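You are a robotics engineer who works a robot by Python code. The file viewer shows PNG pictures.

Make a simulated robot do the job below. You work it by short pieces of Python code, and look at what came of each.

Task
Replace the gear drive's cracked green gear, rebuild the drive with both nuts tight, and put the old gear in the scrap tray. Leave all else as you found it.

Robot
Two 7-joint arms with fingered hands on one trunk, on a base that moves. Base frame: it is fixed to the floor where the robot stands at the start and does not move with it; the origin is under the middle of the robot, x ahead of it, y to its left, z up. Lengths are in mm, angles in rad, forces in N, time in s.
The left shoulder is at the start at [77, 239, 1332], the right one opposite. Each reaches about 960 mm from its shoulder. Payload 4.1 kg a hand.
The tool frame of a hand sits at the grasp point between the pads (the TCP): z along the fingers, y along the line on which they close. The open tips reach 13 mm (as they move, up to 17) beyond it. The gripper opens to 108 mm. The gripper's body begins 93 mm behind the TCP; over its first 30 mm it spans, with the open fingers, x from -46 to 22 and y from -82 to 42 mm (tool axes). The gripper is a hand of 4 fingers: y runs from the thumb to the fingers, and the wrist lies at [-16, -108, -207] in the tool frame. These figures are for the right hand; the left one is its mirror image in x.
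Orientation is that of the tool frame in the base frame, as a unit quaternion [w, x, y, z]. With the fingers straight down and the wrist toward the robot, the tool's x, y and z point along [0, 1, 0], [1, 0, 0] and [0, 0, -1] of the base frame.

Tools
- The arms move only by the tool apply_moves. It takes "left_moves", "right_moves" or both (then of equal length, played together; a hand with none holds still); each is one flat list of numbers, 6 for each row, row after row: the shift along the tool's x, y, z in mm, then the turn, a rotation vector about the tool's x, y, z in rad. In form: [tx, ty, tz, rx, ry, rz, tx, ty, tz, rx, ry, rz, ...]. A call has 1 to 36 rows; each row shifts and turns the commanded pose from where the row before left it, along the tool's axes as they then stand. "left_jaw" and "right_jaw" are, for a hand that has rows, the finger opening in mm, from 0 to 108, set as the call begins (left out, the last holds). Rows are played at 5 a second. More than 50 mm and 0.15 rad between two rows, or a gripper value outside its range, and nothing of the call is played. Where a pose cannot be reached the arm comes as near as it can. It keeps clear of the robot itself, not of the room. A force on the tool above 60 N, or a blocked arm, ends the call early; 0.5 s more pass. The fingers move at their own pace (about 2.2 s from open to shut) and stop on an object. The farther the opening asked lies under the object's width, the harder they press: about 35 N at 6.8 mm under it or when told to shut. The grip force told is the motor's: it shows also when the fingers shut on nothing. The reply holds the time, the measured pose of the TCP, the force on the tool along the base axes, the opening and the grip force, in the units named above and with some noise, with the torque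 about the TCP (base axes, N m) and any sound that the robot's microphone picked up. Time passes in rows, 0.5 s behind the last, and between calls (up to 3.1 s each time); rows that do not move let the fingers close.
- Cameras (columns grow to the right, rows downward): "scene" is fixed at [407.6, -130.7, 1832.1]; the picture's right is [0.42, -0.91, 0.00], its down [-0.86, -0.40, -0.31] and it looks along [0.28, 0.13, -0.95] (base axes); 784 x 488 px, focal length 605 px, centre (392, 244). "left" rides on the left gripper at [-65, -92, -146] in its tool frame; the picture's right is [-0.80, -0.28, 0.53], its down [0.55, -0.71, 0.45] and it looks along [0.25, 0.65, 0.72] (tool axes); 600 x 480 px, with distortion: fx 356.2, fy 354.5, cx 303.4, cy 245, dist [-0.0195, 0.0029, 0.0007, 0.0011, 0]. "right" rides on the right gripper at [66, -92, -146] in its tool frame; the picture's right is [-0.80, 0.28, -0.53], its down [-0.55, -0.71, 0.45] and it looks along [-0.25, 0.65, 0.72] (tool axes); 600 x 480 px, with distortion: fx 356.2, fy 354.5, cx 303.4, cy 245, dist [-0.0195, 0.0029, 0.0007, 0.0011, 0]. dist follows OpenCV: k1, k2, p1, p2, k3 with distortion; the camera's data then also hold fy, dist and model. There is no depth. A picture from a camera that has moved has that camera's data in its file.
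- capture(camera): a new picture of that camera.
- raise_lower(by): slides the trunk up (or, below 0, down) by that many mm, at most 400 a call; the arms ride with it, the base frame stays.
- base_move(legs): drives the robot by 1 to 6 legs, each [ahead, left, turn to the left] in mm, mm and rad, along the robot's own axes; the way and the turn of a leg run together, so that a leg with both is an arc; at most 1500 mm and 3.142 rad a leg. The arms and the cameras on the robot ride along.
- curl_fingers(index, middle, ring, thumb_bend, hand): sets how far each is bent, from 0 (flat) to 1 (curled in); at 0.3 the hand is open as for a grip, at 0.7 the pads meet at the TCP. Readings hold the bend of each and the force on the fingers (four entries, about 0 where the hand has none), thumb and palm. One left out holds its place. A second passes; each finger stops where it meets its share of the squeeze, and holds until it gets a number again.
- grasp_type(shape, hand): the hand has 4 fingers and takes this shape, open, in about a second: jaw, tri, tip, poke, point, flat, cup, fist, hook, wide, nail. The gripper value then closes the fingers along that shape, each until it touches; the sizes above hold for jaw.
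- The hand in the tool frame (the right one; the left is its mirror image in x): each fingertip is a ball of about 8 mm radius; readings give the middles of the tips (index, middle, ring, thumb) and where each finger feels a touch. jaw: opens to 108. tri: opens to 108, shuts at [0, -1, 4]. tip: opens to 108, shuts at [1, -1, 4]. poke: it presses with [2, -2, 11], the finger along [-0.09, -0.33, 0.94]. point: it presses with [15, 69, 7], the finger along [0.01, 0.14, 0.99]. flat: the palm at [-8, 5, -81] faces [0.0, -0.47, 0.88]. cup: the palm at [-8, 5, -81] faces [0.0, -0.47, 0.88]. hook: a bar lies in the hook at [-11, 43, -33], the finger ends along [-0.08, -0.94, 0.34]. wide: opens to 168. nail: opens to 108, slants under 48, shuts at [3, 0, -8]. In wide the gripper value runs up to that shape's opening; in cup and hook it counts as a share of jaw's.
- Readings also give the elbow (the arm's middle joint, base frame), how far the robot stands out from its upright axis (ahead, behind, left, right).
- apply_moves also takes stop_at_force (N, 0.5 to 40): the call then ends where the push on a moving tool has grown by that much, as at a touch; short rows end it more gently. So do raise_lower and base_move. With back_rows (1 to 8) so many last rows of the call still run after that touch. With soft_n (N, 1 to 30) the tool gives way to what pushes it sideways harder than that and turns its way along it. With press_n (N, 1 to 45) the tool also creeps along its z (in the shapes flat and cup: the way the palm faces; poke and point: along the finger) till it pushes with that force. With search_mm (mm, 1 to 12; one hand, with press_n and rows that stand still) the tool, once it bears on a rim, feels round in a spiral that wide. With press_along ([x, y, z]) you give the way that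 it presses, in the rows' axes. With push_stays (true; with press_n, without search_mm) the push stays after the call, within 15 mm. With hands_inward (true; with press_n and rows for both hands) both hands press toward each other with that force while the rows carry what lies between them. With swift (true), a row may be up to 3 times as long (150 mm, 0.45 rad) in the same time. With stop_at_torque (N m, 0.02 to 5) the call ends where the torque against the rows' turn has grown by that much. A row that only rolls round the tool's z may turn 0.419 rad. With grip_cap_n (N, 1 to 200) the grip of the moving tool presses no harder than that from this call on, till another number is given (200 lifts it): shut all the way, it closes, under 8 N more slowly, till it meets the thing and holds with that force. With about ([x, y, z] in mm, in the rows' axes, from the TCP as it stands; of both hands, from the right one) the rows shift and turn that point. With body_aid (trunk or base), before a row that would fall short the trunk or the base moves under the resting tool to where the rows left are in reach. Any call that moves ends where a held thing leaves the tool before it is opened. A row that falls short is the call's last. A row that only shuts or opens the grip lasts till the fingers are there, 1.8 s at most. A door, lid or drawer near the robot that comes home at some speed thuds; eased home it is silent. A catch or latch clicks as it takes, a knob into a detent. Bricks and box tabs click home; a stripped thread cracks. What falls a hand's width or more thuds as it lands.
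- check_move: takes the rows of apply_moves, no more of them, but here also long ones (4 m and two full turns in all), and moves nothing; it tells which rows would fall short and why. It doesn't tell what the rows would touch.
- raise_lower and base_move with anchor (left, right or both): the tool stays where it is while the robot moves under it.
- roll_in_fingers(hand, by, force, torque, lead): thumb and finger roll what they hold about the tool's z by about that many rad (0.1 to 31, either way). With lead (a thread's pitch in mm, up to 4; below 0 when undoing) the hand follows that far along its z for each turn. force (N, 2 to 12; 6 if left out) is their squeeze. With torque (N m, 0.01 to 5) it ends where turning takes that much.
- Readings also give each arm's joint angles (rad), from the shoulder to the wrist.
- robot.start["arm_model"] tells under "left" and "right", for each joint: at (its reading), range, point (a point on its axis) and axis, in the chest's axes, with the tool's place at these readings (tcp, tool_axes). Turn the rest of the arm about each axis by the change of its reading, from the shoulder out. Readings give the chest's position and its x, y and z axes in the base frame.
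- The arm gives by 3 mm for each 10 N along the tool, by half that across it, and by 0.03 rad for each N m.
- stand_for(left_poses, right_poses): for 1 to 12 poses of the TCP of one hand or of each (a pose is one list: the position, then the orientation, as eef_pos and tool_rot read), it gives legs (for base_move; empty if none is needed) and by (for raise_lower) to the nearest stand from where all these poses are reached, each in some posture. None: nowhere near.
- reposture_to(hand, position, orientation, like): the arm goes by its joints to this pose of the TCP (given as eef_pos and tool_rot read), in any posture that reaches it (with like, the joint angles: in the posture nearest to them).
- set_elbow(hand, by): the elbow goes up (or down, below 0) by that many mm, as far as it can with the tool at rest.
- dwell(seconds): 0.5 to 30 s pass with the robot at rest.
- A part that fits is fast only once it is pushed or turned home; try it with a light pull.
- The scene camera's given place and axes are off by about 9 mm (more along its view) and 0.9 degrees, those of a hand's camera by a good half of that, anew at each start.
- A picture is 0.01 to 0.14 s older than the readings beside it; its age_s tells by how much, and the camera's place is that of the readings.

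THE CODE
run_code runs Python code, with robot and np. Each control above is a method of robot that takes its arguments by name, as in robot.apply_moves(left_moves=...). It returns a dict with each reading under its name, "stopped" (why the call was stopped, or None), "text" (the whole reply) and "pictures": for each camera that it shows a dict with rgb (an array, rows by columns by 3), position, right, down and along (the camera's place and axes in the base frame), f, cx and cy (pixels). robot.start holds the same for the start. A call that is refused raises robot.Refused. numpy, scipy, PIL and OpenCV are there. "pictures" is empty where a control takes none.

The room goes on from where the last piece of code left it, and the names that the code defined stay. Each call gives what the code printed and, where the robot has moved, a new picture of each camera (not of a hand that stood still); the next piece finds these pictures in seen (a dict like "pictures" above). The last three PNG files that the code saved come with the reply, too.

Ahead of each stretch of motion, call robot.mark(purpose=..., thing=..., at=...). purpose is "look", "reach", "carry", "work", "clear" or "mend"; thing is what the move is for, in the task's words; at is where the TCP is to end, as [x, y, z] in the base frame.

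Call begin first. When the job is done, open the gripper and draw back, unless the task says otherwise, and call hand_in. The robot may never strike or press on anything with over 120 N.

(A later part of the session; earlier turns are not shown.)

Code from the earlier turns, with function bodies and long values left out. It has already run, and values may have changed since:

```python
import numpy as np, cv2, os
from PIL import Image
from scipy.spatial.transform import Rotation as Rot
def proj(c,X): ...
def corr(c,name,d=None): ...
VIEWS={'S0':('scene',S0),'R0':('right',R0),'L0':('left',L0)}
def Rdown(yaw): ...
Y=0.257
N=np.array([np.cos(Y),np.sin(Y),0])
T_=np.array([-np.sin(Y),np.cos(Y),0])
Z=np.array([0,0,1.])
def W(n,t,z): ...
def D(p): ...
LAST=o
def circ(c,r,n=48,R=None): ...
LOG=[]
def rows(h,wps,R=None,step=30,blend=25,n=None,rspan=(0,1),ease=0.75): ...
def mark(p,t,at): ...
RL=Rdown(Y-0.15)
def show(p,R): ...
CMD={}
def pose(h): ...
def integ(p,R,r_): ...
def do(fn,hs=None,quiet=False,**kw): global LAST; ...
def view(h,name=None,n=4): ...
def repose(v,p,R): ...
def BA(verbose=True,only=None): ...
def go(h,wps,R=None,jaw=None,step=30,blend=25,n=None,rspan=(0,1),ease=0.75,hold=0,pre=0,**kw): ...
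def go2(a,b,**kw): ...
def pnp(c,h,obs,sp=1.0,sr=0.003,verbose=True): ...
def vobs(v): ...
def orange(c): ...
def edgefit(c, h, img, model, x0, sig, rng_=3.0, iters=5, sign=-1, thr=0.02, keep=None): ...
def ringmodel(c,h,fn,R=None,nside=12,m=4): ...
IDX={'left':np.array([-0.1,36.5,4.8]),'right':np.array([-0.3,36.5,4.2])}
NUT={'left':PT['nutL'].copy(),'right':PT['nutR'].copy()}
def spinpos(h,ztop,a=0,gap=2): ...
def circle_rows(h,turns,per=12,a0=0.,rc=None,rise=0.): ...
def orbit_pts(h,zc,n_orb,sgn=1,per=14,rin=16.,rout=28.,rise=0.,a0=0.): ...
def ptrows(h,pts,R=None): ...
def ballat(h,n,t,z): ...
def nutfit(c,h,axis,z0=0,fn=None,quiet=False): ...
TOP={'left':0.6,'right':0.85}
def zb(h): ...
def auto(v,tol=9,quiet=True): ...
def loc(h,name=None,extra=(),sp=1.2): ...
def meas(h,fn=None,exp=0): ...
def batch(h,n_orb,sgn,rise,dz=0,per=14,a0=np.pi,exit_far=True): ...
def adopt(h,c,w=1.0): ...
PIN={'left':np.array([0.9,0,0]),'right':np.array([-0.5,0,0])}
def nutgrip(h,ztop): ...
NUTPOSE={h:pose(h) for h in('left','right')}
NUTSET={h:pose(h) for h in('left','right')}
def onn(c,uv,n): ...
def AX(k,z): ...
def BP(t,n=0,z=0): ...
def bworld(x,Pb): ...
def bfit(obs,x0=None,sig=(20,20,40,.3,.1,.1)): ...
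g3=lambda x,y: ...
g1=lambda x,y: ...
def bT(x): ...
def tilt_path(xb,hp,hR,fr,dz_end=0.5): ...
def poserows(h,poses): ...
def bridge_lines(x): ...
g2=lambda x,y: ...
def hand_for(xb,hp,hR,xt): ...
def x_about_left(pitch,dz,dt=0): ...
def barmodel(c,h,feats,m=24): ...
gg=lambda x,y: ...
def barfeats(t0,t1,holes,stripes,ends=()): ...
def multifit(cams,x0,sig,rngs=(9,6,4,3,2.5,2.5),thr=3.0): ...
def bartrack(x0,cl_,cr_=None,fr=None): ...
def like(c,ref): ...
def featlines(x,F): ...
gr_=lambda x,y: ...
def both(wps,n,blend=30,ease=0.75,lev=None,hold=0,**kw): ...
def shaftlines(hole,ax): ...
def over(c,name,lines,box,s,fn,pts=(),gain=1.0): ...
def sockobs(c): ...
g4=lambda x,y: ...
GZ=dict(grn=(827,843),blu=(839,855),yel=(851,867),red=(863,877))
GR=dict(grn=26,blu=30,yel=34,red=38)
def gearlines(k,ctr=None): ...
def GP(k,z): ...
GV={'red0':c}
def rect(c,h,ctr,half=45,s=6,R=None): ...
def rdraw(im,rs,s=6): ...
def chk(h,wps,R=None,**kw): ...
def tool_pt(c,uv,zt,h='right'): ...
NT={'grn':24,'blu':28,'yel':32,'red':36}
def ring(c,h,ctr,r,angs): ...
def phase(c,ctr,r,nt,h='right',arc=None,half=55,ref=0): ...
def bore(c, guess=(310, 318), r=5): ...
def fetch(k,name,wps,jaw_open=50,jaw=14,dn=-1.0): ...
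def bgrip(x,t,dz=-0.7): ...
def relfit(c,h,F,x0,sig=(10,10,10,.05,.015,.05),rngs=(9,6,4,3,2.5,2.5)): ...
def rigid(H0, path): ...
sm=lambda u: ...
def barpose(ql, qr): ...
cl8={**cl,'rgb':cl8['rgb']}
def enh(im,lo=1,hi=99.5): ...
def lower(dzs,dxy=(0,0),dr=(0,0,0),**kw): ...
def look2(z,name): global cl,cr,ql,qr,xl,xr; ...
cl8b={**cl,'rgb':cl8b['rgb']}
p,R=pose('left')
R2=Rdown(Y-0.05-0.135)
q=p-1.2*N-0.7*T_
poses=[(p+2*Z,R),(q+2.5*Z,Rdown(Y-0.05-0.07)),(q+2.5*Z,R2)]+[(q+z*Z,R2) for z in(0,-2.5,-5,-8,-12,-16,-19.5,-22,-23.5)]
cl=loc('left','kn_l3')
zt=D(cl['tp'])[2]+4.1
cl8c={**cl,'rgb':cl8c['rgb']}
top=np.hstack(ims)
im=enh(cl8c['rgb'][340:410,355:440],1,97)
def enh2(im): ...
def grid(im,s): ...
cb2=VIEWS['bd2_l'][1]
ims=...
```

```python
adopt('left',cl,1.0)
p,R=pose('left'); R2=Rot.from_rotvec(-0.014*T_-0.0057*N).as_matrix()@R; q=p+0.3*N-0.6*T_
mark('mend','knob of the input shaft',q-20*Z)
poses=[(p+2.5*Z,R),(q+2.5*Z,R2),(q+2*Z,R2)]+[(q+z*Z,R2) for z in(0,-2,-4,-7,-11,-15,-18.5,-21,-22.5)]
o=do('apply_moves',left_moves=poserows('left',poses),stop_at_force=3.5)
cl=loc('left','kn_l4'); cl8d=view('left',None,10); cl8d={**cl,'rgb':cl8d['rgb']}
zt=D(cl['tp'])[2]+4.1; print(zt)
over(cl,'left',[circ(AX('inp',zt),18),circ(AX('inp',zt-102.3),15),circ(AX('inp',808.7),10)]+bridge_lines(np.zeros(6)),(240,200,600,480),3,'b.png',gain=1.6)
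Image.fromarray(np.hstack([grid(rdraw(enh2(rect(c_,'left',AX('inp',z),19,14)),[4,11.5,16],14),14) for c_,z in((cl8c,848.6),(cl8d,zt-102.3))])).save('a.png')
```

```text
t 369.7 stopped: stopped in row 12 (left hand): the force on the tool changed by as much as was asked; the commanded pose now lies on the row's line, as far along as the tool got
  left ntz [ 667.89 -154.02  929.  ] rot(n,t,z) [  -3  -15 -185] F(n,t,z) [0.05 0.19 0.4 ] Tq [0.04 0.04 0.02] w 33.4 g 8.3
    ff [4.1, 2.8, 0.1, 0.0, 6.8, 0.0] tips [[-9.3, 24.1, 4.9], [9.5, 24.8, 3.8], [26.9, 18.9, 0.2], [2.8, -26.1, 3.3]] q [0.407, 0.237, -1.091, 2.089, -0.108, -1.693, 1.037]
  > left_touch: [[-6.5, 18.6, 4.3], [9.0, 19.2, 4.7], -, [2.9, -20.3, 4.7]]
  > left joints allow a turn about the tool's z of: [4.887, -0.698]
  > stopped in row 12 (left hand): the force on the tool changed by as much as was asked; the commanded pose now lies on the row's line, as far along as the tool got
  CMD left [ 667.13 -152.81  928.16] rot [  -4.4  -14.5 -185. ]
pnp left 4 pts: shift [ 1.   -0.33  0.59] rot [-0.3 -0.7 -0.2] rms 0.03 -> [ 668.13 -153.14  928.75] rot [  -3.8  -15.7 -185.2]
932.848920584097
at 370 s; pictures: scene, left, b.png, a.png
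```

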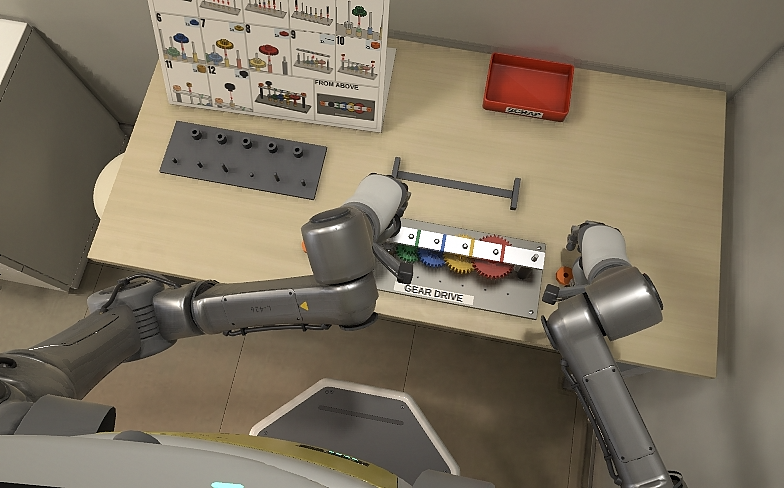

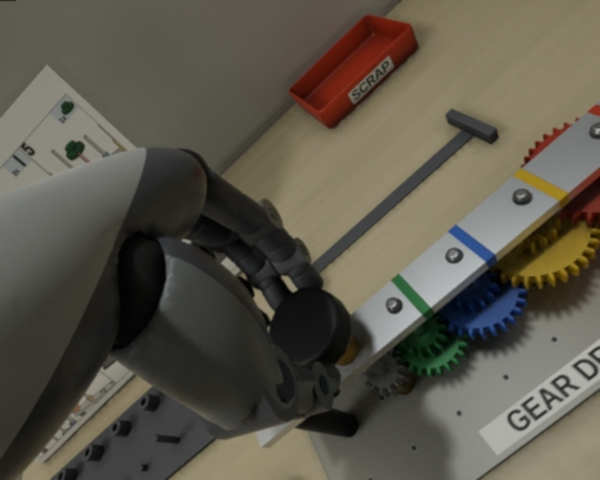

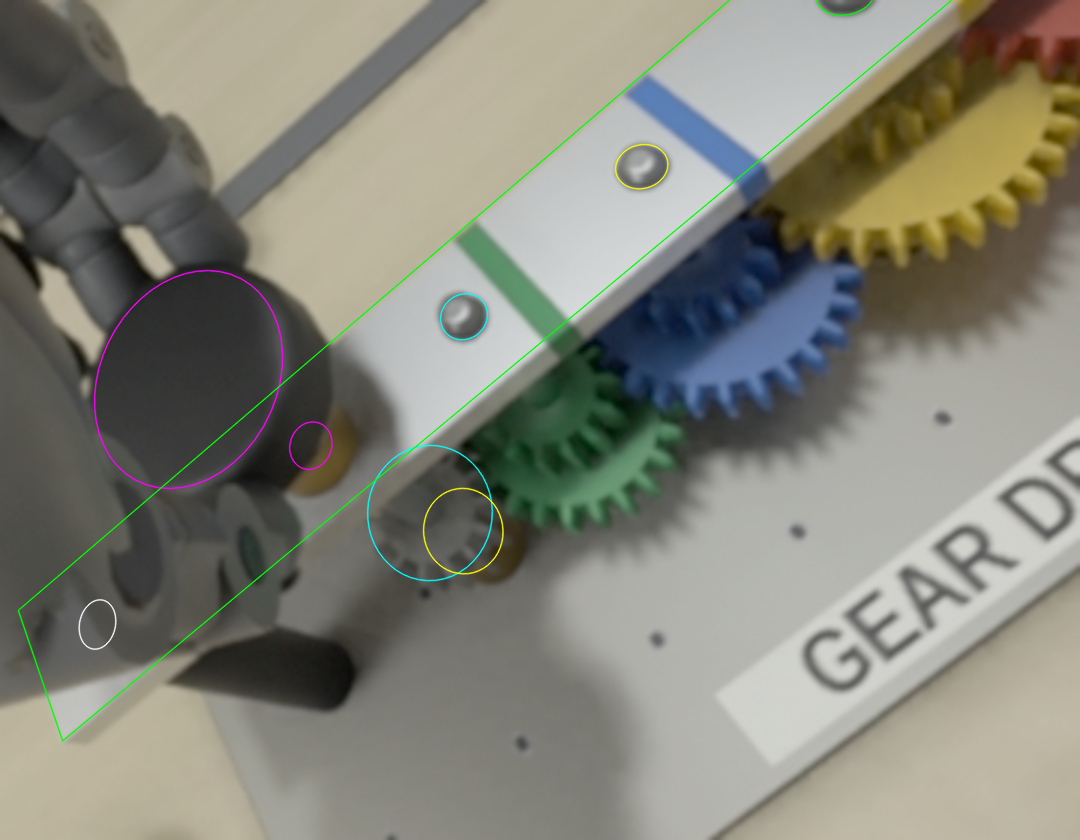

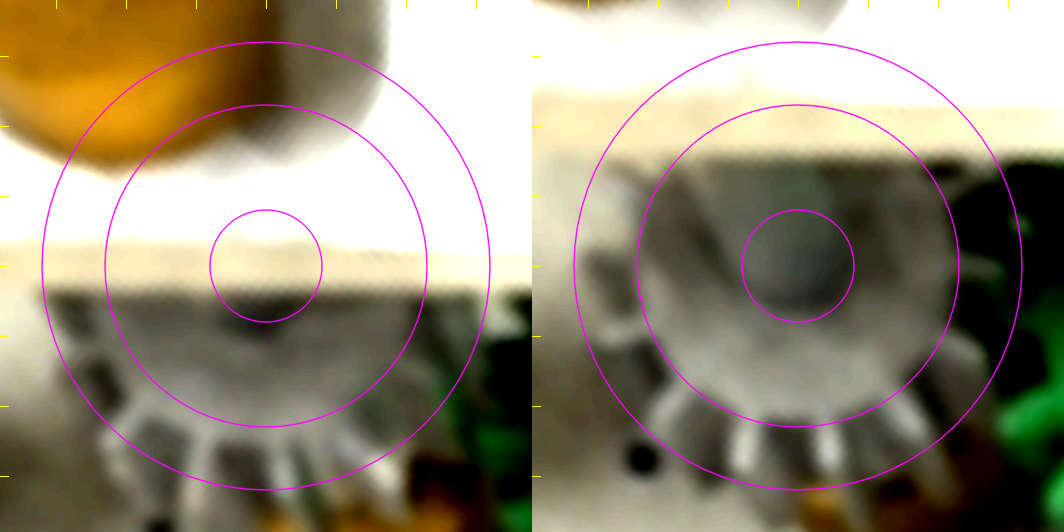

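```python
for k,(h,c_) in VIEWS.items():
    print(k,h,D(c_['tp']).round(1) if 'tp' in c_ else D(c_['position']).round(0), len(vobs(k)))
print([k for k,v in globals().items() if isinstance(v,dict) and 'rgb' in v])
```

```text
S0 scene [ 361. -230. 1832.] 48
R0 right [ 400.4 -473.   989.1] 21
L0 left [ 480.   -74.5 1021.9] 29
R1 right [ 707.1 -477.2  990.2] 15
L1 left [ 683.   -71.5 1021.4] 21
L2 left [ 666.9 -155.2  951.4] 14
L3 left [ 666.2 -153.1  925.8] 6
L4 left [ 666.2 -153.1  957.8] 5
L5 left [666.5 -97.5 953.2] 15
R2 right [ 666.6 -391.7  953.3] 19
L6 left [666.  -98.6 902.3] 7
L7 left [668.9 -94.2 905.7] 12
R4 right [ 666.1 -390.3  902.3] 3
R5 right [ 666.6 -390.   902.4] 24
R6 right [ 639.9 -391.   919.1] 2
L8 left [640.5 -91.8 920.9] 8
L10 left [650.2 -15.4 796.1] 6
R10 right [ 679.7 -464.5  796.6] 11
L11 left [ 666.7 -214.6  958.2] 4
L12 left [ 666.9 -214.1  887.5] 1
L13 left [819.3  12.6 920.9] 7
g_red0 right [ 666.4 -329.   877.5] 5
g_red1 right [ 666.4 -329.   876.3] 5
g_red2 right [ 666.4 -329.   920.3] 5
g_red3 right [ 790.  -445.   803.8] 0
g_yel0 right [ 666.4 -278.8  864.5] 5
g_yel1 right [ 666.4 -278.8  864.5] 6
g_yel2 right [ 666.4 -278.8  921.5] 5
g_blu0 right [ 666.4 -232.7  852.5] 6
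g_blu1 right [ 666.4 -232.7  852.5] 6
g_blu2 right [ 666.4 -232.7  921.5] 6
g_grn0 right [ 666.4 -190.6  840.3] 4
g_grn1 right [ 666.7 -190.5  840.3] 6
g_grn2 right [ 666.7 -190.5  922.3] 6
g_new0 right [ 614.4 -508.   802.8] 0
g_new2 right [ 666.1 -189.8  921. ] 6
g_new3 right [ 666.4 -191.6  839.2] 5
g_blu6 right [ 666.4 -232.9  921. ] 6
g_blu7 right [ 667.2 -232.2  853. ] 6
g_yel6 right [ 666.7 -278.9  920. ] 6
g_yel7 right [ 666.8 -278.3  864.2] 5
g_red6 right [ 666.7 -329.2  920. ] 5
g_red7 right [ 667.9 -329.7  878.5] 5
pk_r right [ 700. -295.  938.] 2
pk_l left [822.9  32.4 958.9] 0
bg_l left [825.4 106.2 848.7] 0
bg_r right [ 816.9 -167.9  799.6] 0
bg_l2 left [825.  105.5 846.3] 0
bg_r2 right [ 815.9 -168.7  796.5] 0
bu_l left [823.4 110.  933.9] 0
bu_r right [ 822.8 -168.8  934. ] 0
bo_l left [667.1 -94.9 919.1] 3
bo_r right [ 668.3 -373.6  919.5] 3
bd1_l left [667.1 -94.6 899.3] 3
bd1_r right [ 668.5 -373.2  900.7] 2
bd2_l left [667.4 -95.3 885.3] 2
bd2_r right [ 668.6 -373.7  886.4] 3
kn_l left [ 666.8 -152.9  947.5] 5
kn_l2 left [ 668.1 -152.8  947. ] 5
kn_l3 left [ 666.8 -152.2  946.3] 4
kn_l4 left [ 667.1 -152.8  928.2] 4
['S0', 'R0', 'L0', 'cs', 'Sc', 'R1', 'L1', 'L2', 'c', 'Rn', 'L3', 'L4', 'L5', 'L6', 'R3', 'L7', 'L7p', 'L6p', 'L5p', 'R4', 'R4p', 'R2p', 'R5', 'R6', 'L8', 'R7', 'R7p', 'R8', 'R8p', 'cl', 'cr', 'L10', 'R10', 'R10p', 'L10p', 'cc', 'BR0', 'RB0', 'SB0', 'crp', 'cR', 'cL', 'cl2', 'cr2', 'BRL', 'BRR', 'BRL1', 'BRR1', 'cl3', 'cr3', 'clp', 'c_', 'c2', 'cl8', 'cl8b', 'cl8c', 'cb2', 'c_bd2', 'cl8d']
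at 370 s; pictures: none, as the robot has not moved
```

```python
c0=pnp(VIEWS['L3'][1],'left',vobs('L3'))
r1=np.hstack([rdraw(enh(rect(c_,'left',AX('inp',z),26,8)),[1,18,20],8) for c_,z in((c0,930.8),(cl8d,930.8),(c0,932.8),(cl8d,932.8))])
r2=np.hstack([rdraw(enh2(rect(c_,'left',AX('inp',z),26,8)),[4,11.5,16],8) for c_,z in((c0,828.5),(cl8d,828.5),(c0,830.5),(cl8d,830.5))])
Image.fromarray(np.vstack([r1,r2])).save('a.png')
Image.fromarray(np.hstack([cv2.resize(enh(c_['rgb'][270:420,255:480]),None,fx=3.6,fy=3.6,interpolation=cv2.INTER_CUBIC) for c_ in(c0,cl8d)])).save('b.png')
```

```text
pnp left 6 pts: shift [ 0.23 -0.05  0.21] rot [ 0.4 -0.  -1.3] rms 0.10 -> [ 666.39 -153.13  926.03] rot [  -1.3   -1.2 -152.4]
at 370 s; pictures: a.png, b.png
```

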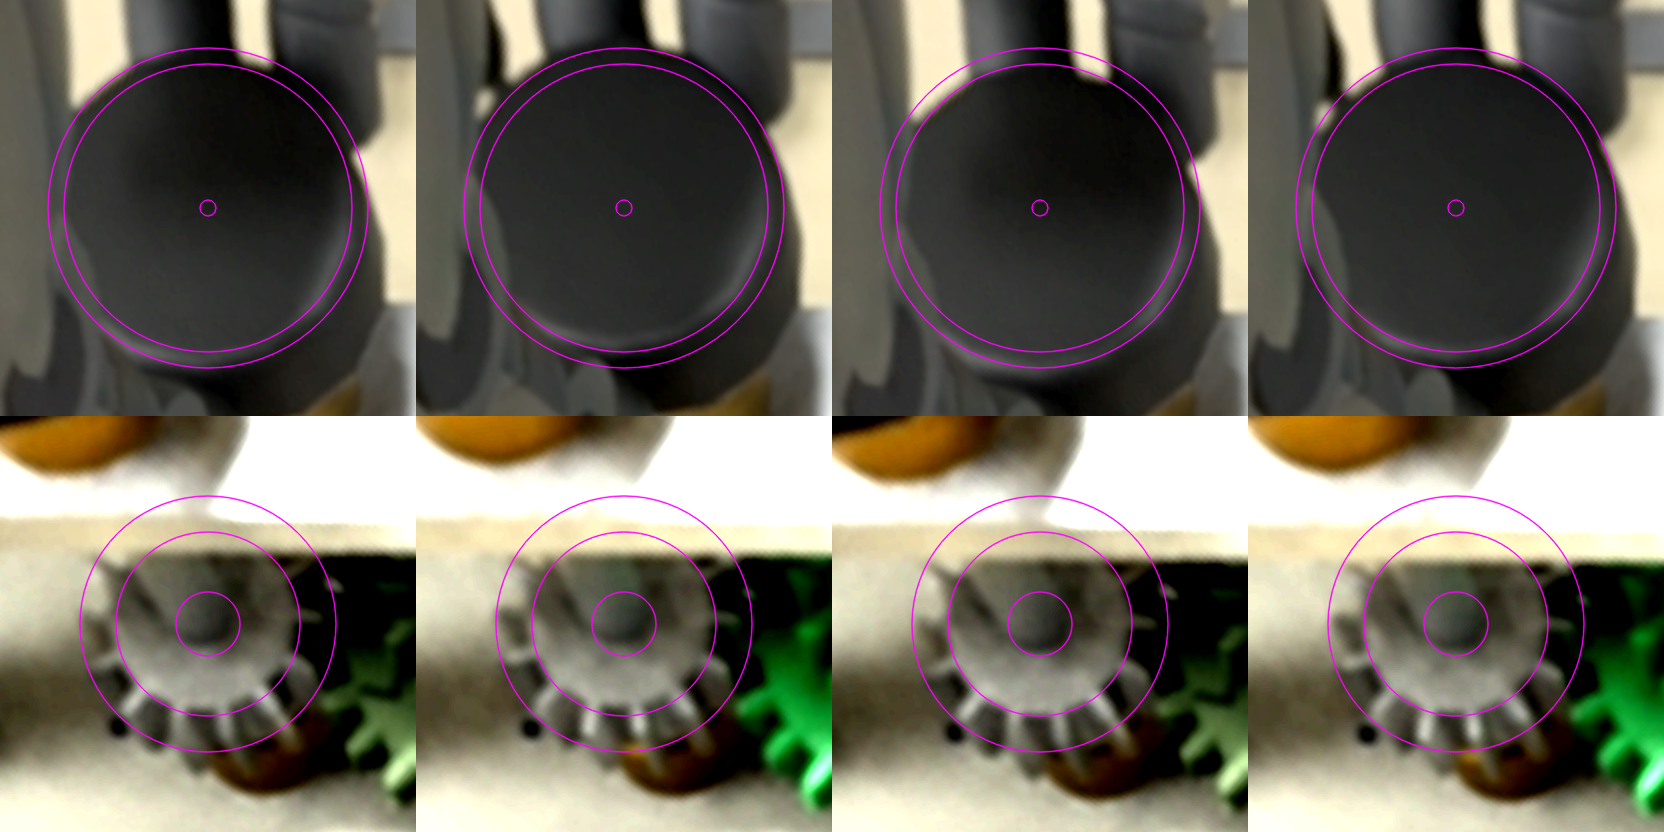

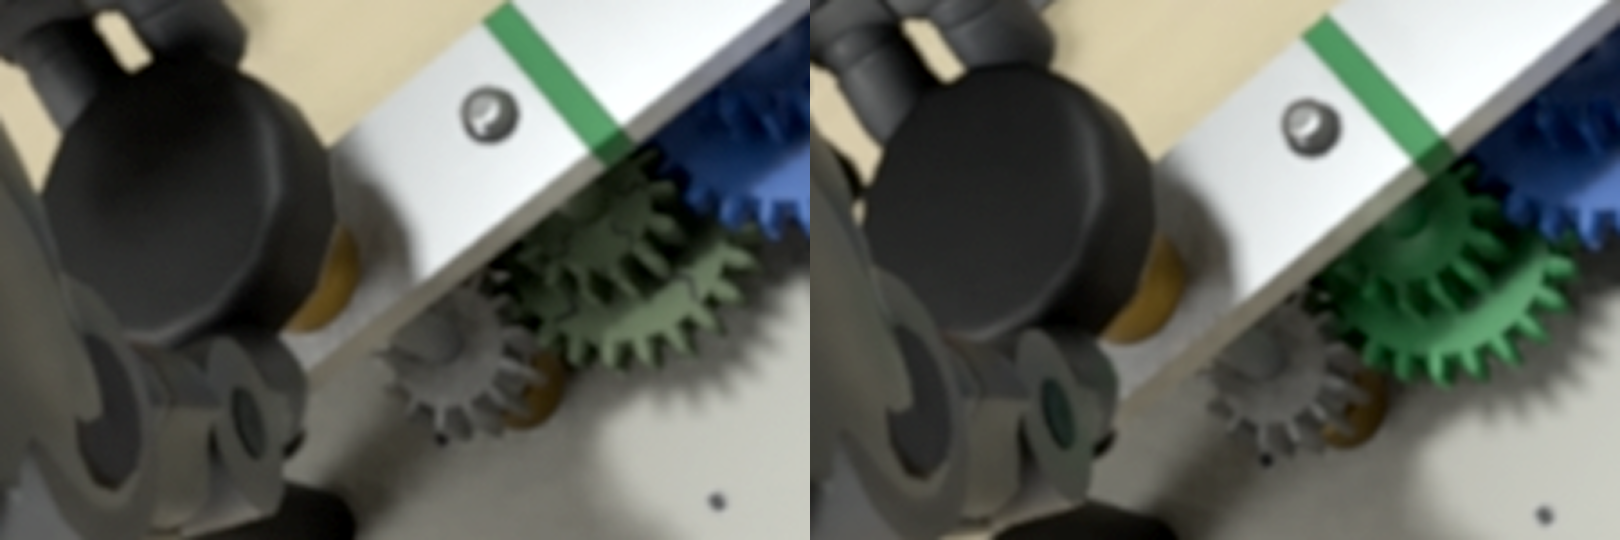

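```python
def phases(c,h): return {k:float(phase(c,AX(k,GZ[k][0]),GR[k]-3.3,NT[k],h=h,ref=90,arc=(150,215))[0]) for k in('grn','blu','yel')}
ph0=phases(cl8d,'left')
adopt('left',cl,1.0); p,R=pose('left'); q=W(667.0,-153.3,D(p)[2])
mark('work','knob of the input shaft',q-1*Z)
poses=[(p+(q-p)*u,Rot.from_rotvec((1-u)*(-0.0145*T_-0.0044*N)).as_matrix()@Rdown(Y-0.185-0.36*u)) for u in(0.2,0.45,0.7,0.9,1,1)]
o=do('apply_moves',left_moves=poserows('left',poses),press_n=4.0)
cl=loc('left','kn_l5'); print(ph0,phases(cl,'left'))
Image.fromarray(np.hstack([rdraw(enh(rect(c_,'left',AX('inp',z),26,8)),[1,18,20],8) for c_,z in((c0,930.8),(cl,930.8))]+[rdraw(enh2(rect(c_,'left',AX('inp',z),26,8)),[4,11.5,16],8) for c_,z in((c0,828.5),(cl,828.5))])).save('a.png')
```

```text
t 371.4 stopped: None
  left ntz [ 667.12 -152.99  928.6 ] rot(n,t,z) [   1   -2 -545] F(n,t,z) [ 1.01 -0.47  3.6 ] Tq [-0.05 -0.05 -0.01] w 33.0 g 8.0
    ff [4.4, 3.4, 0.0, 0.0, 6.7, 0.1] tips [[-9.3, 24.1, 4.9], [9.5, 24.8, 3.8], [26.9, 18.9, 0.2], [2.8, -26.1, 3.3]] q [0.459, 0.358, -1.082, 2.149, 0.127, -1.506, 0.798]
  > left_touch: [[-6.8, 18.7, 4.4], [7.5, 19.0, 4.9], -, [2.5, -20.1, 2.8]]
  > left joints allow a turn about the tool's z of: [4.538, -1.047]
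  CMD left [ 666.35 -152.42  926.85] rot [  -0.   -0. -545.]
pnp left 6 pts: shift [ 0.47 -1.    1.53] rot [-1.3 -0.1 -1.1] rms 0.07 -> [ 666.82 -153.42  928.38] rot [  -0.4   -1.1 -546.6]
{'grn': 0.549, 'blu': 0.444, 'yel': 0.693} {'grn': 0.241, 'blu': 0.304, 'yel': 0.684}
at 371 s; pictures: scene, left, a.png
```

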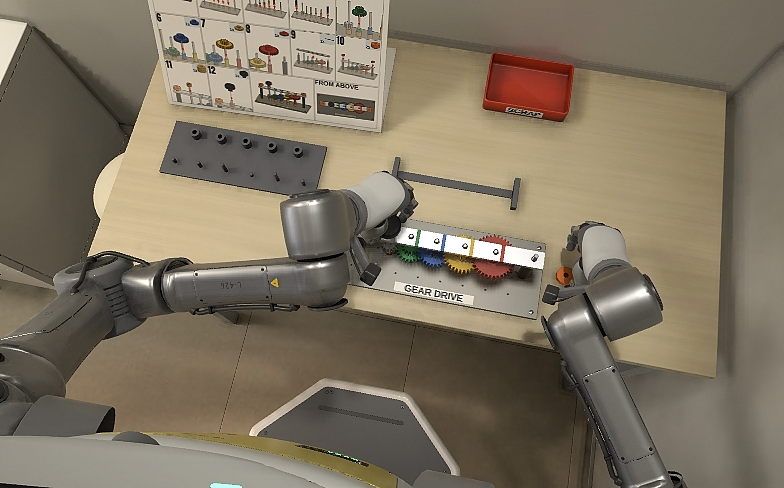

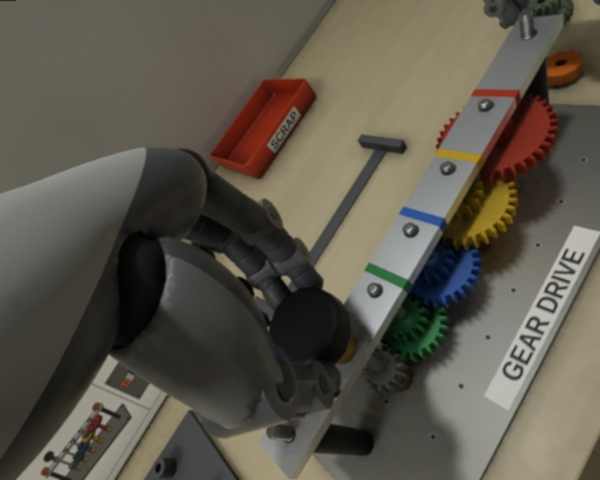

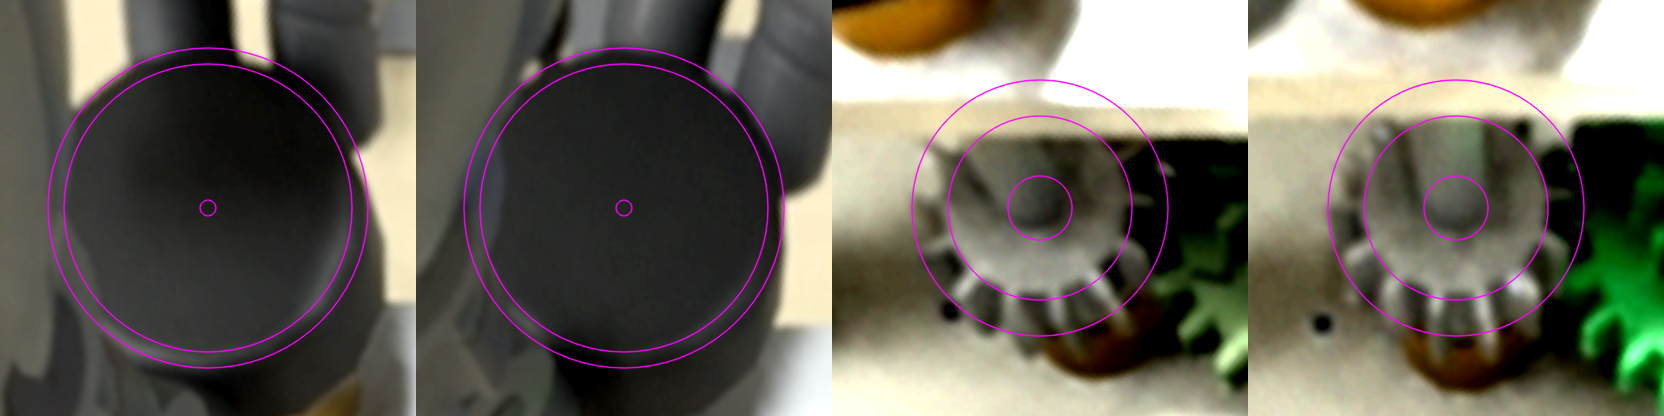

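```python
cpre=cl
mark('work','knob of the input shaft',pose('left')[0]-1*Z)
o=do('apply_moves',left_moves=[0.]*6*7,left_jaw=20.0,grip_cap_n=22,press_n=15.0)
cl=loc('left','kn_l6')
Image.fromarray(np.hstack([rdraw(enh(rect(c_,'left',AX('inp',z),26,8)),[1,18,20],8) for c_,z in((cpre,930.8),(cl,930.8))]+[rdraw(enh2(rect(c_,'left',AX('inp',z),26,8)),[4,11.5,16],8) for c_,z in((cpre,828.5),(cl,828.5))])).save('a.png')
Image.fromarray(np.hstack([cv2.resize(enh(c_['rgb'][270:420,255:480]),None,fx=3.6,fy=3.6,interpolation=cv2.INTER_CUBIC) for c_ in(cpre,cl)])).save('b.png')
print(LAST['text'] if 'sound' in LAST['text'] else '')
```

```text
t 373.7 stopped: None
  left ntz [ 666.76 -153.21  927.3 ] rot(n,t,z) [  -2   -4 -548] F(n,t,z) [ 0.87 -0.64 12.9 ] Tq [-0.02 -0.03  0.01] w 32.0 g 21.5
    ff [13.9, 8.8, 0.0, 0.0, 22.6, 0.0] tips [[-9.0, 23.9, 4.3], [10.1, 23.6, 3.8], [27.7, 18.2, 0.3], [1.3, -25.8, 3.0]] q [0.456, 0.36, -1.082, 2.143, 0.124, -1.496, 0.796]
  > left_mean force: [0.04, 0.22, 13.42]
  > left_touch: [[-8.2, 19.6, 4.8], [9.0, 19.7, 4.3], -, [0.6, -19.0, 3.1]]
  > right_mean force: [0.03, -0.03, -0.23]
  > left joints allow a turn about the tool's z of: [4.538, -1.047]
  CMD left [ 666.48 -152.54  921.24] rot [  -0.   -0. -545.]
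pnp left 4 pts: shift [ 0.66 -1.28  5.43] rot [-2.9  0.1 -0.6] rms 0.11 -> [ 667.13 -153.82  926.67] rot [  -2.9   -3.7 -546.7]
at 374 s; pictures: scene, a.png, b.png
```

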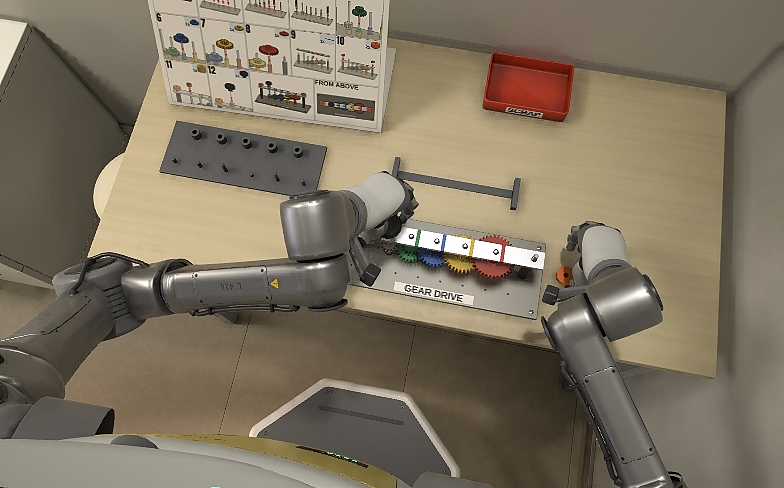

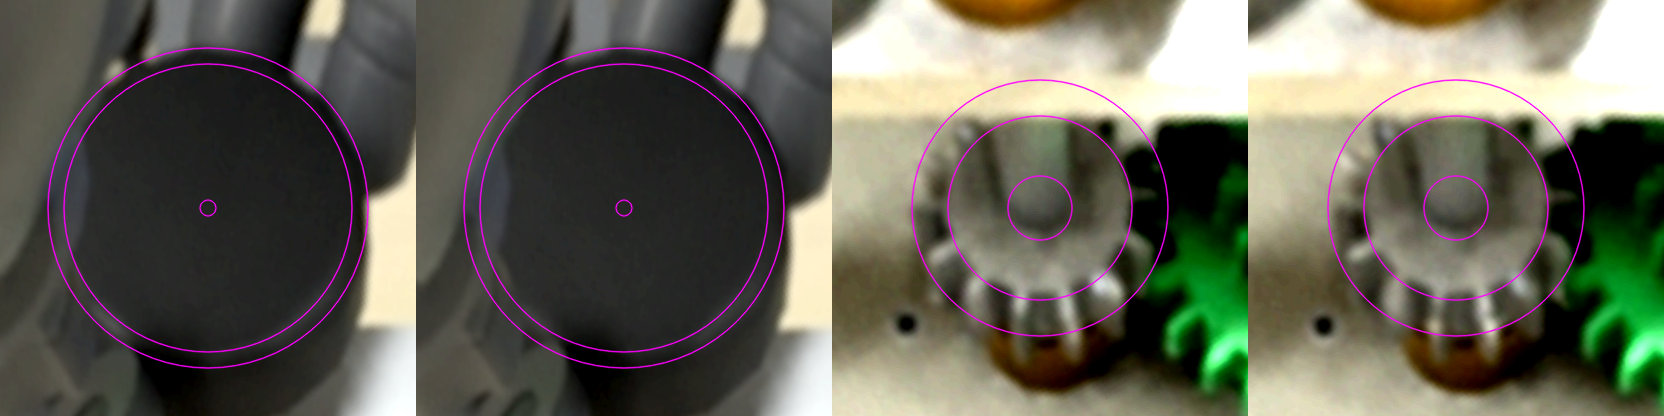

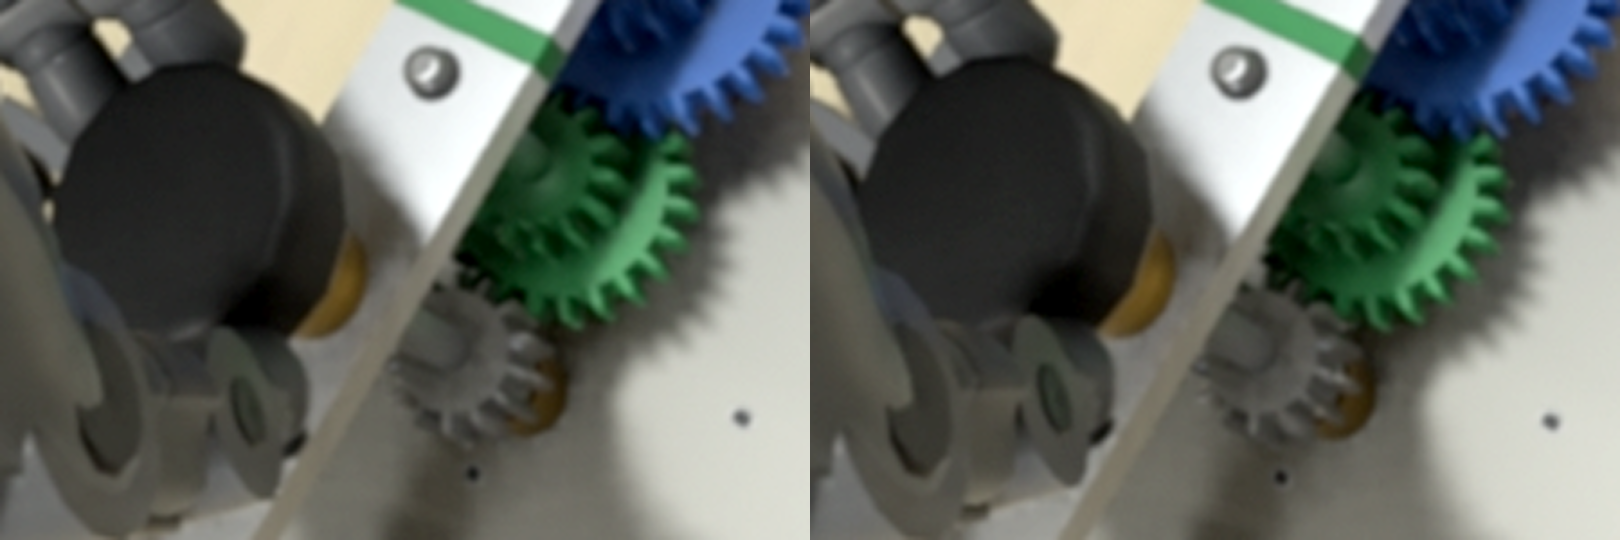

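```python
p,R=pose('left'); mark('reach','left nut',NUTSET['left'][0] if isinstance(NUTSET['left'],tuple) else NUTSET['left'])
r0=ptrows('left',[p+6.5*Z,p+6.5*Z]); CMD['left']=(p+6.5*Z,R)
r1=rows('left',[W(666,-152,962),W(650,-15.4,950),W(650.2,-15.4,860)],R=RL,step=30,blend=35,rspan=(0.1,0.8)); CMD['left']=(p,R)
o=do('apply_moves',left_moves=r0+r1,left_jaw=60.0)
do('grasp_type',shape='tip',hand='left'); do('grasp_type',shape='tip',hand='right')
print(PIN,IDX,{h:D(v) for h,v in NUT.items()},TOP,{h:(show(*v) if isinstance(v,tuple) else D(v)) for h,v in NUTSET.items()},{h:(show(*v) if isinstance(v,tuple) else D(v)) for h,v in NUTPOSE.items()})
```

```text
t 376.9 stopped: None
  left ntz [649.57 -15.21 859.2 ] rot(n,t,z) [  -1    2 -151] F(n,t,z) [-0.65 -1.28 -0.1 ] Tq [-0.01 -0.02  0.02] w 58.4 g 0.1
    ff [0.0, 0.0, 0.0, 0.0, 0.1, 0.0] tips [[-8.7, 36.9, 4.6], [9.4, 37.5, 4.0], [27.4, 37.8, 0.7], [4.4, -37.8, 3.5]] q [0.164, 0.536, -0.979, 2.166, -0.103, -1.408, 0.991]
  > left joints allow a turn about the tool's z of: [5.585, -1.222]
  CMD left [650.2 -15.4 860. ] rot [   0.   -0. -150.]
t 377.8 stopped: None
  left ntz [649.45 -15.28 859.5 ] rot(n,t,z) [  -2   -1 -151] F(n,t,z) [ 0.05  0.19 -0.1 ] Tq [ 0.02  0.   -0.06] w 103.5 g 0.0
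    ff [0.0, 0.0, 0.0, 0.0, 0.0, 0.1] tips [[0.2, 60.1, 3.2], [9.8, -4.6, -46.8], [26.7, -7.1, -54.8], [6.3, -60.9, 2.6]] q [0.164, 0.536, -0.977, 2.168, -0.105, -1.408, 0.991]
  CMD left [650.2 -15.4 860. ] rot [   0.   -0. -150.]
t 378.7 stopped: None
  right ntz [ 681.12 -463.65  859.3 ] rot(n,t,z) [0 3 1] F(n,t,z) [-0.02  0.73  0.6 ] Tq [-0.01  0.02  0.01] w 101.6 g 0.0
    ff [0.0, 0.1, 0.1, 0.1, 0.1, 0.0] tips [[0.6, 60.0, 3.4], [-10.0, -4.1, -48.4], [-27.3, -7.7, -59.5], [-6.5, -60.6, 2.6]] q [-0.122, 0.681, -0.372, 2.14, 0.206, -1.171, 0.642]
  CMD right [ 680.  -464.5  860. ] rot [-0. -0.  0.]
{'left': array([0.9, 0. , 0. ]), 'right': array([-0.5,  0. ,  0. ])} {'left': array([-0.1, 36.5,  4.8]), 'right': array([ 0.2, 37.2,  4.3])} {'left': array([666.53, -97.31, 905.42]), 'right': array([ 666.43, -391.34,  905.42])} {'left': np.float64(4.426636421032742), 'right': np.float64(3.506964624299584)} {'left': '[650.18 -15.4  796.06] rot [  -2.4   -0.9 -149.7]', 'right': '[ 679.73 -464.47  796.61] rot [ 0.  0. -0.]'} {'left': '[666.64 -98.11 909.32] rot [   0.   -0. -150.]', 'right': '[ 666.54 -390.86  908.82] rot [ 0.  0. -0.]'}
at 379 s; pictures: scene, right, left
```

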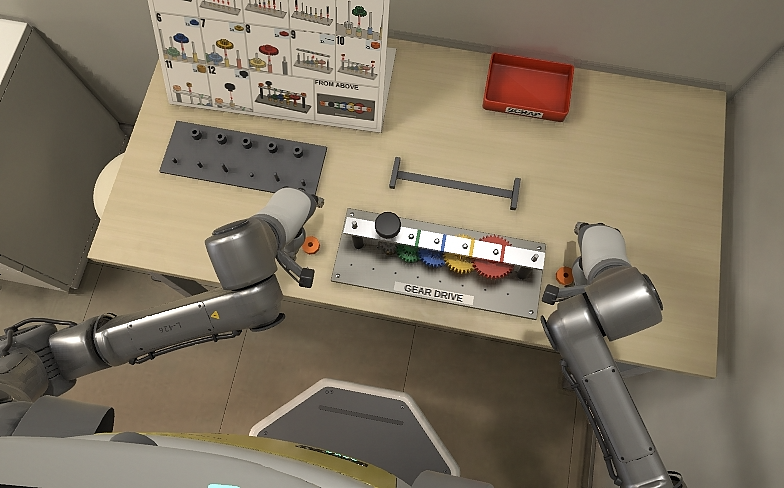

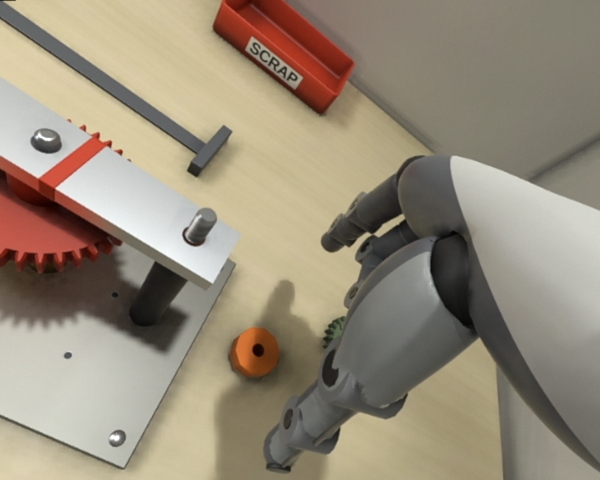

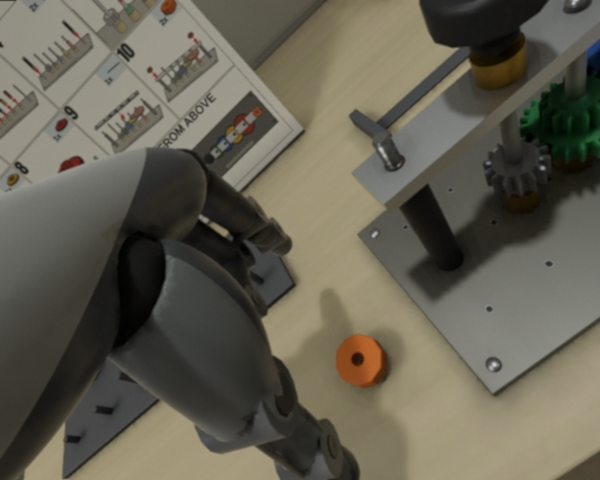

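```python
cl=loc('left','nt_l'); cr=loc('right','nt_r')
def nutxy(c,h,ctr):
    best=None; cc=corr(c,h); up=proj(cc,ctr+5*Z)[0]-proj(cc,ctr)[0]; up/=np.linalg.norm(up)
    for ph in np.arange(0,0.62,0.105):
        md=ringmodel(c,h,lambda x:(ctr+x[0]*N+x[1]*T_,15.5,x[2]),nside=10,m=5)
        x,tg,e=edgefit(c,h,orange(c),md,[0,0,ph],np.array([5,5,1.]),keep=lambda u,nr:nr@up>-0.05,iters=4,rng_=4)
        if len(tg)>12 and(best is None or e<best[2]): best=(x,tg,e)
    x,tg,e=best; X=ctr+x[0]*N+x[1]*T_; print(h,D(X),'phase',np.degrees(x[2])%36,'err',e); return X,x[2]
NP={}
for h,c_,fn in(('left',cl,'a.png'),('right',cr,'b.png')):
    ctr=NUTSET[h][0]+NUTSET[h][1]@PIN[h]; ctr[2]=796.7; X,ph=nutxy(c_,h,ctr); NP[h]=X
    u=proj(corr(c_,h),X)[0].astype(int); a=ph+np.arange(11)*np.pi/5
    over(c_,h,[X+np.c_[15.5*np.cos(a),15.5*np.sin(a),0*a],circ(X,3.3)],(u[0]-45,u[1]-45,u[0]+45,u[1]+45),6,fn)
print(np.degrees(Y),np.degrees(Y-0.15))
for i,(fn,kw,o_) in enumerate(LOG[:60]):
    s={k:(len(v)//6 if k.endswith('moves') else v) for k,v in kw.items()}
    if o_.get('left_shape')=='tip' or o_.get('right_shape')=='tip':
        print(i,fn,s,'|',(o_['stopped'] or '')[:70],'| L',D(np.array(o_['left_eef_pos'])).round(0),o_['left_torque'][2],o_['left_width'],'R',D(np.array(o_['right_eef_pos'])).round(0),o_['right_torque'][2],o_['right_width'])
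```

```text
no landmarks
no landmarks
left [649.33 -13.12 796.7 ] phase 14.7857411970393 err 0.12122443679106501
right [ 678.46 -466.52  796.7 ] phase 21.85323641156239 err 0.2187324821317489
14.725015334862157 6.130648407899809
8 grasp_type {'shape': 'tip', 'hand': 'left'} |  | L [667. -98. 953.] 0.0 101.3 R [ 667. -392.  953.] 0.01 107.8
9 grasp_type {'shape': 'tip', 'hand': 'right'} |  | L [667. -98. 953.] -0.03 100.6 R [ 667. -392.  953.] 0.01 99.8
10 apply_moves {'left_moves': 6, 'left_jaw': 44.0, 'right_moves': 6, 'right_jaw': 44.0} |  | L [667. -98. 902.] 0.0 47.0 R [ 668. -389.  902.] -0.02 47.6
11 roll_in_fingers {'hand': 'left', 'by': -6.3, 'force': 8, 'lead': -1.5} |  | L [669. -95. 906.] -0.02 60.5 R [ 666. -389.  901.] 0.0 43.2
12 apply_moves {'grip_cap_n': 20, 'right_moves': 1, 'right_jaw': 0.0} |  | L [669. -95. 906.] -0.02 60.5 R [ 666. -389.  901.] 0.04 24.0
13 apply_moves {'right_moves': 9, 'stop_at_torque': 0.12} |  | L [669. -95. 906.] -0.02 60.5 R [ 666. -389.  902.] 0.0 23.7
14 apply_moves {'left_moves': 11, 'left_jaw': 60.0, 'right_moves': 11, 'right_jaw': 60.0} |  | L [641. -92. 921.] -0.01 62.5 R [ 640. -390.  920.] 0.02 61.8
15 apply_moves {'right_moves': 27, 'press_n': 4} |  | L [641. -92. 921.] -0.02 62.5 R [ 640. -391.  915.] -0.04 67.1
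16 apply_moves {'right_moves': 33} |  | L [640. -92. 921.] 0.0 62.5 R [ 646. -392.  907.] 0.01 68.0
17 apply_moves {'left_moves': 36, 'right_moves': 36} |  | L [645. -93. 906.] -0.03 70.7 R [ 645. -392.  909.] 0.01 70.2
18 dwell {'seconds': 0.5} |  | L [649. -93. 907.] 0.01 65.7 R [ 648. -391.  910.] 0.04 64.9
19 apply_moves {'left_moves': 35, 'right_moves': 35} |  | L [601. -93. 912.] -0.01 61.5 R [ 601. -392.  913.] 0.01 61.7
20 apply_moves {'left_moves': 22, 'right_moves': 22} |  | L [657. -88. 912.] 0.01 63.6 R [ 656. -389.  913.] 0.0 61.9
21 apply_moves {'left_moves': 4, 'left_jaw': 42.0, 'right_moves': 4, 'right_jaw': 42.0} |  | L [667. -99. 910.] 0.0 41.5 R [ 666. -390.  910.] -0.03 42.0
22 apply_moves {'left_moves': 1, 'right_moves': 1, 'left_jaw': 0, 'right_jaw': 0, 'grip_cap_n': 10} |  | L [667. -99. 910.] -0.01 27.1 R [ 667. -389.  910.] 0.01 25.3
23 apply_moves {'stop_at_force': 4, 'left_moves': 6, 'right_moves': 6} |  | L [667. -98. 928.] 0.0 26.9 R [ 667. -391.  931.] -0.01 24.0
24 apply_moves {'left_moves': 9, 'right_moves': 9} |  | L [651. -16. 803.] -0.02 27.2 R [ 679. -465.  802.] 0.0 25.0
25 apply_moves {'stop_at_force': 2.5, 'left_moves': 5} | stopped in row 4 (left hand): the force on the tool changed by as much | L [650. -15. 796.] 0.04 27.5 R [ 679. -465.  803.] -0.01 25.2
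26 apply_moves {'stop_at_force': 2.5, 'right_moves': 5} | stopped in row 4 (right hand): the force on the tool changed by as muc | L [650. -15. 796.] 0.02 27.9 R [ 679. -465.  798.] 0.01 25.7
27 apply_moves {'left_moves': 18, 'left_jaw': 48.0, 'right_moves': 18, 'right_jaw': 48.0} |  | L [ 667. -215.  957.] 0.02 47.5 R [ 667. -461.  946.] 0.01 48.1
28 grasp_type {'shape': 'jaw', 'hand': 'left'} |  | L [ 668. -215.  957.] 0.01 103.1 R [ 667. -461.  945.] 0.03 48.1
at 384 s; pictures: a.png, b.png
```

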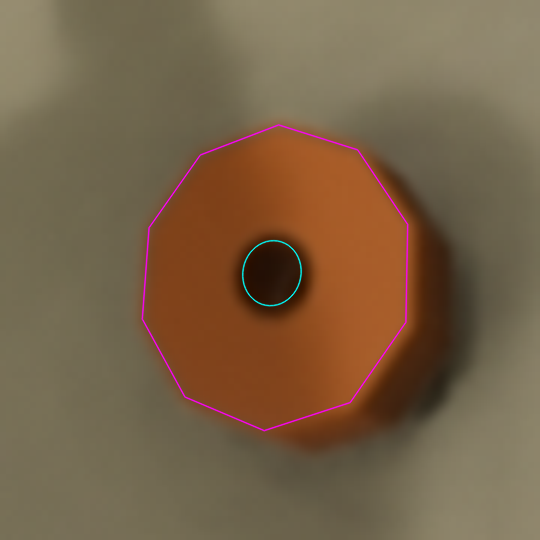

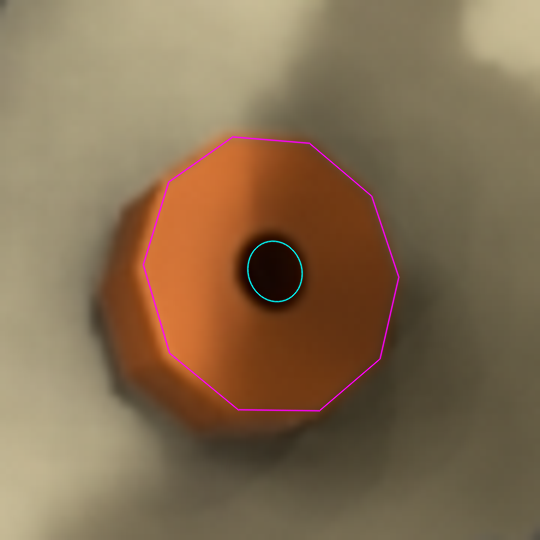

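```python
YN={'left':np.radians(32.8),'right':np.radians(39.85)}
RN={h:Rdown(YN[h]) for h in YN}
tg={h:np.r_[NP[h][:2],795.6]-RN[h]@PIN[h] for h in YN}
mark('reach','both nuts',tg['left'])
o=go2(dict(wps=[tg['left']+30*Z,tg['left']],R=RN['left'],jaw=46,step=12,rspan=(0,0.7)),dict(wps=[tg['right']+30*Z,tg['right']],R=RN['right'],jaw=46,step=12,rspan=(0,0.7)))
cl=view('left','nt_l2'); cr=view('right','nt_r2')
for h,c_,fn in(('left',cl,'a.png'),('right',cr,'b.png')):
    X,ph=nutxy(c_,h,NP[h]); print('  in tool',c_['tR'].T@(X-c_['tp']),'phase rel. to closing line',(np.degrees(ph-YN[h]))%36)
    u=proj(corr(c_,h),X)[0].astype(int); a=ph+np.arange(11)*np.pi/5
    over(c_,h,[X+np.c_[15.5*np.cos(a),15.5*np.sin(a),0*a],circ(X,3.3)],(u[0]-80,u[1]-80,u[0]+80,u[1]+100),4,fn)
print(D(LAST['right_elbow']),D(LAST['left_elbow']))
```

```text
t 386.7 stopped: None
  left ntz [649.52 -15.4  797.3 ] rot(n,t,z) [  0   0 312] F(n,t,z) [ 0.4  -0.83  0.6 ] Tq [0.   0.01 0.01] w 43.5 g 0.0
    ff [0.0, 0.1, 0.0, 0.0, 0.0, 0.1] tips [[-0.8, 30.4, 5.2], [10.3, -4.5, -51.3], [27.5, -7.1, -60.2], [2.4, -30.4, 3.5]] q [0.068, 0.332, -0.948, 1.908, -0.379, -1.497, 1.312]
  right ntz [ 679.63 -466.16  795.5 ] rot(n,t,z) [ -1   2 440] F(n,t,z) [-0.29  0.49  0.8 ] Tq [-0.02 -0.   -0.01] w 46.2 g 0.2
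    ff [0.1, 0.0, 0.0, 0.1, 0.1, 0.0] tips [[-0.2, 30.6, 3.9], [-10.1, -4.2, -50.8], [-27.5, -8.5, -58.4], [-2.8, -31.0, 2.7]] q [-0.075, 0.852, -0.508, 1.962, 0.532, -0.794, 0.241]
  > left joints allow a turn about the tool's z of: [1.92, -1.047]
  > right joints allow a turn about the tool's z of: [2.443, -4.712]
  CMD left [649.61 -13.97 795.6 ] rot [  0.   -0.  315.5]
  CMD right [ 678.24 -466.07  795.6 ] rot [  0.    0.  438.5]
left [647.84 -13.33 796.7 ] phase 13.956833442598489 err 0.09329351269282163
  in tool [ 1.16 -1.48 -1.1 ] phase rel. to closing line 17.156833442598494
right [ 678.37 -465.81  796.7 ] phase 19.65277175360214 err 0.401223808645482
  in tool [ 0.19  0.22 -1.1 ] phase rel. to closing line 15.802771753602137
[ 271.32 -644.01 1067.8 ] [312.5  213.79 964.4 ]
at 387 s; pictures: scene, right, left, a.png, b.png
```

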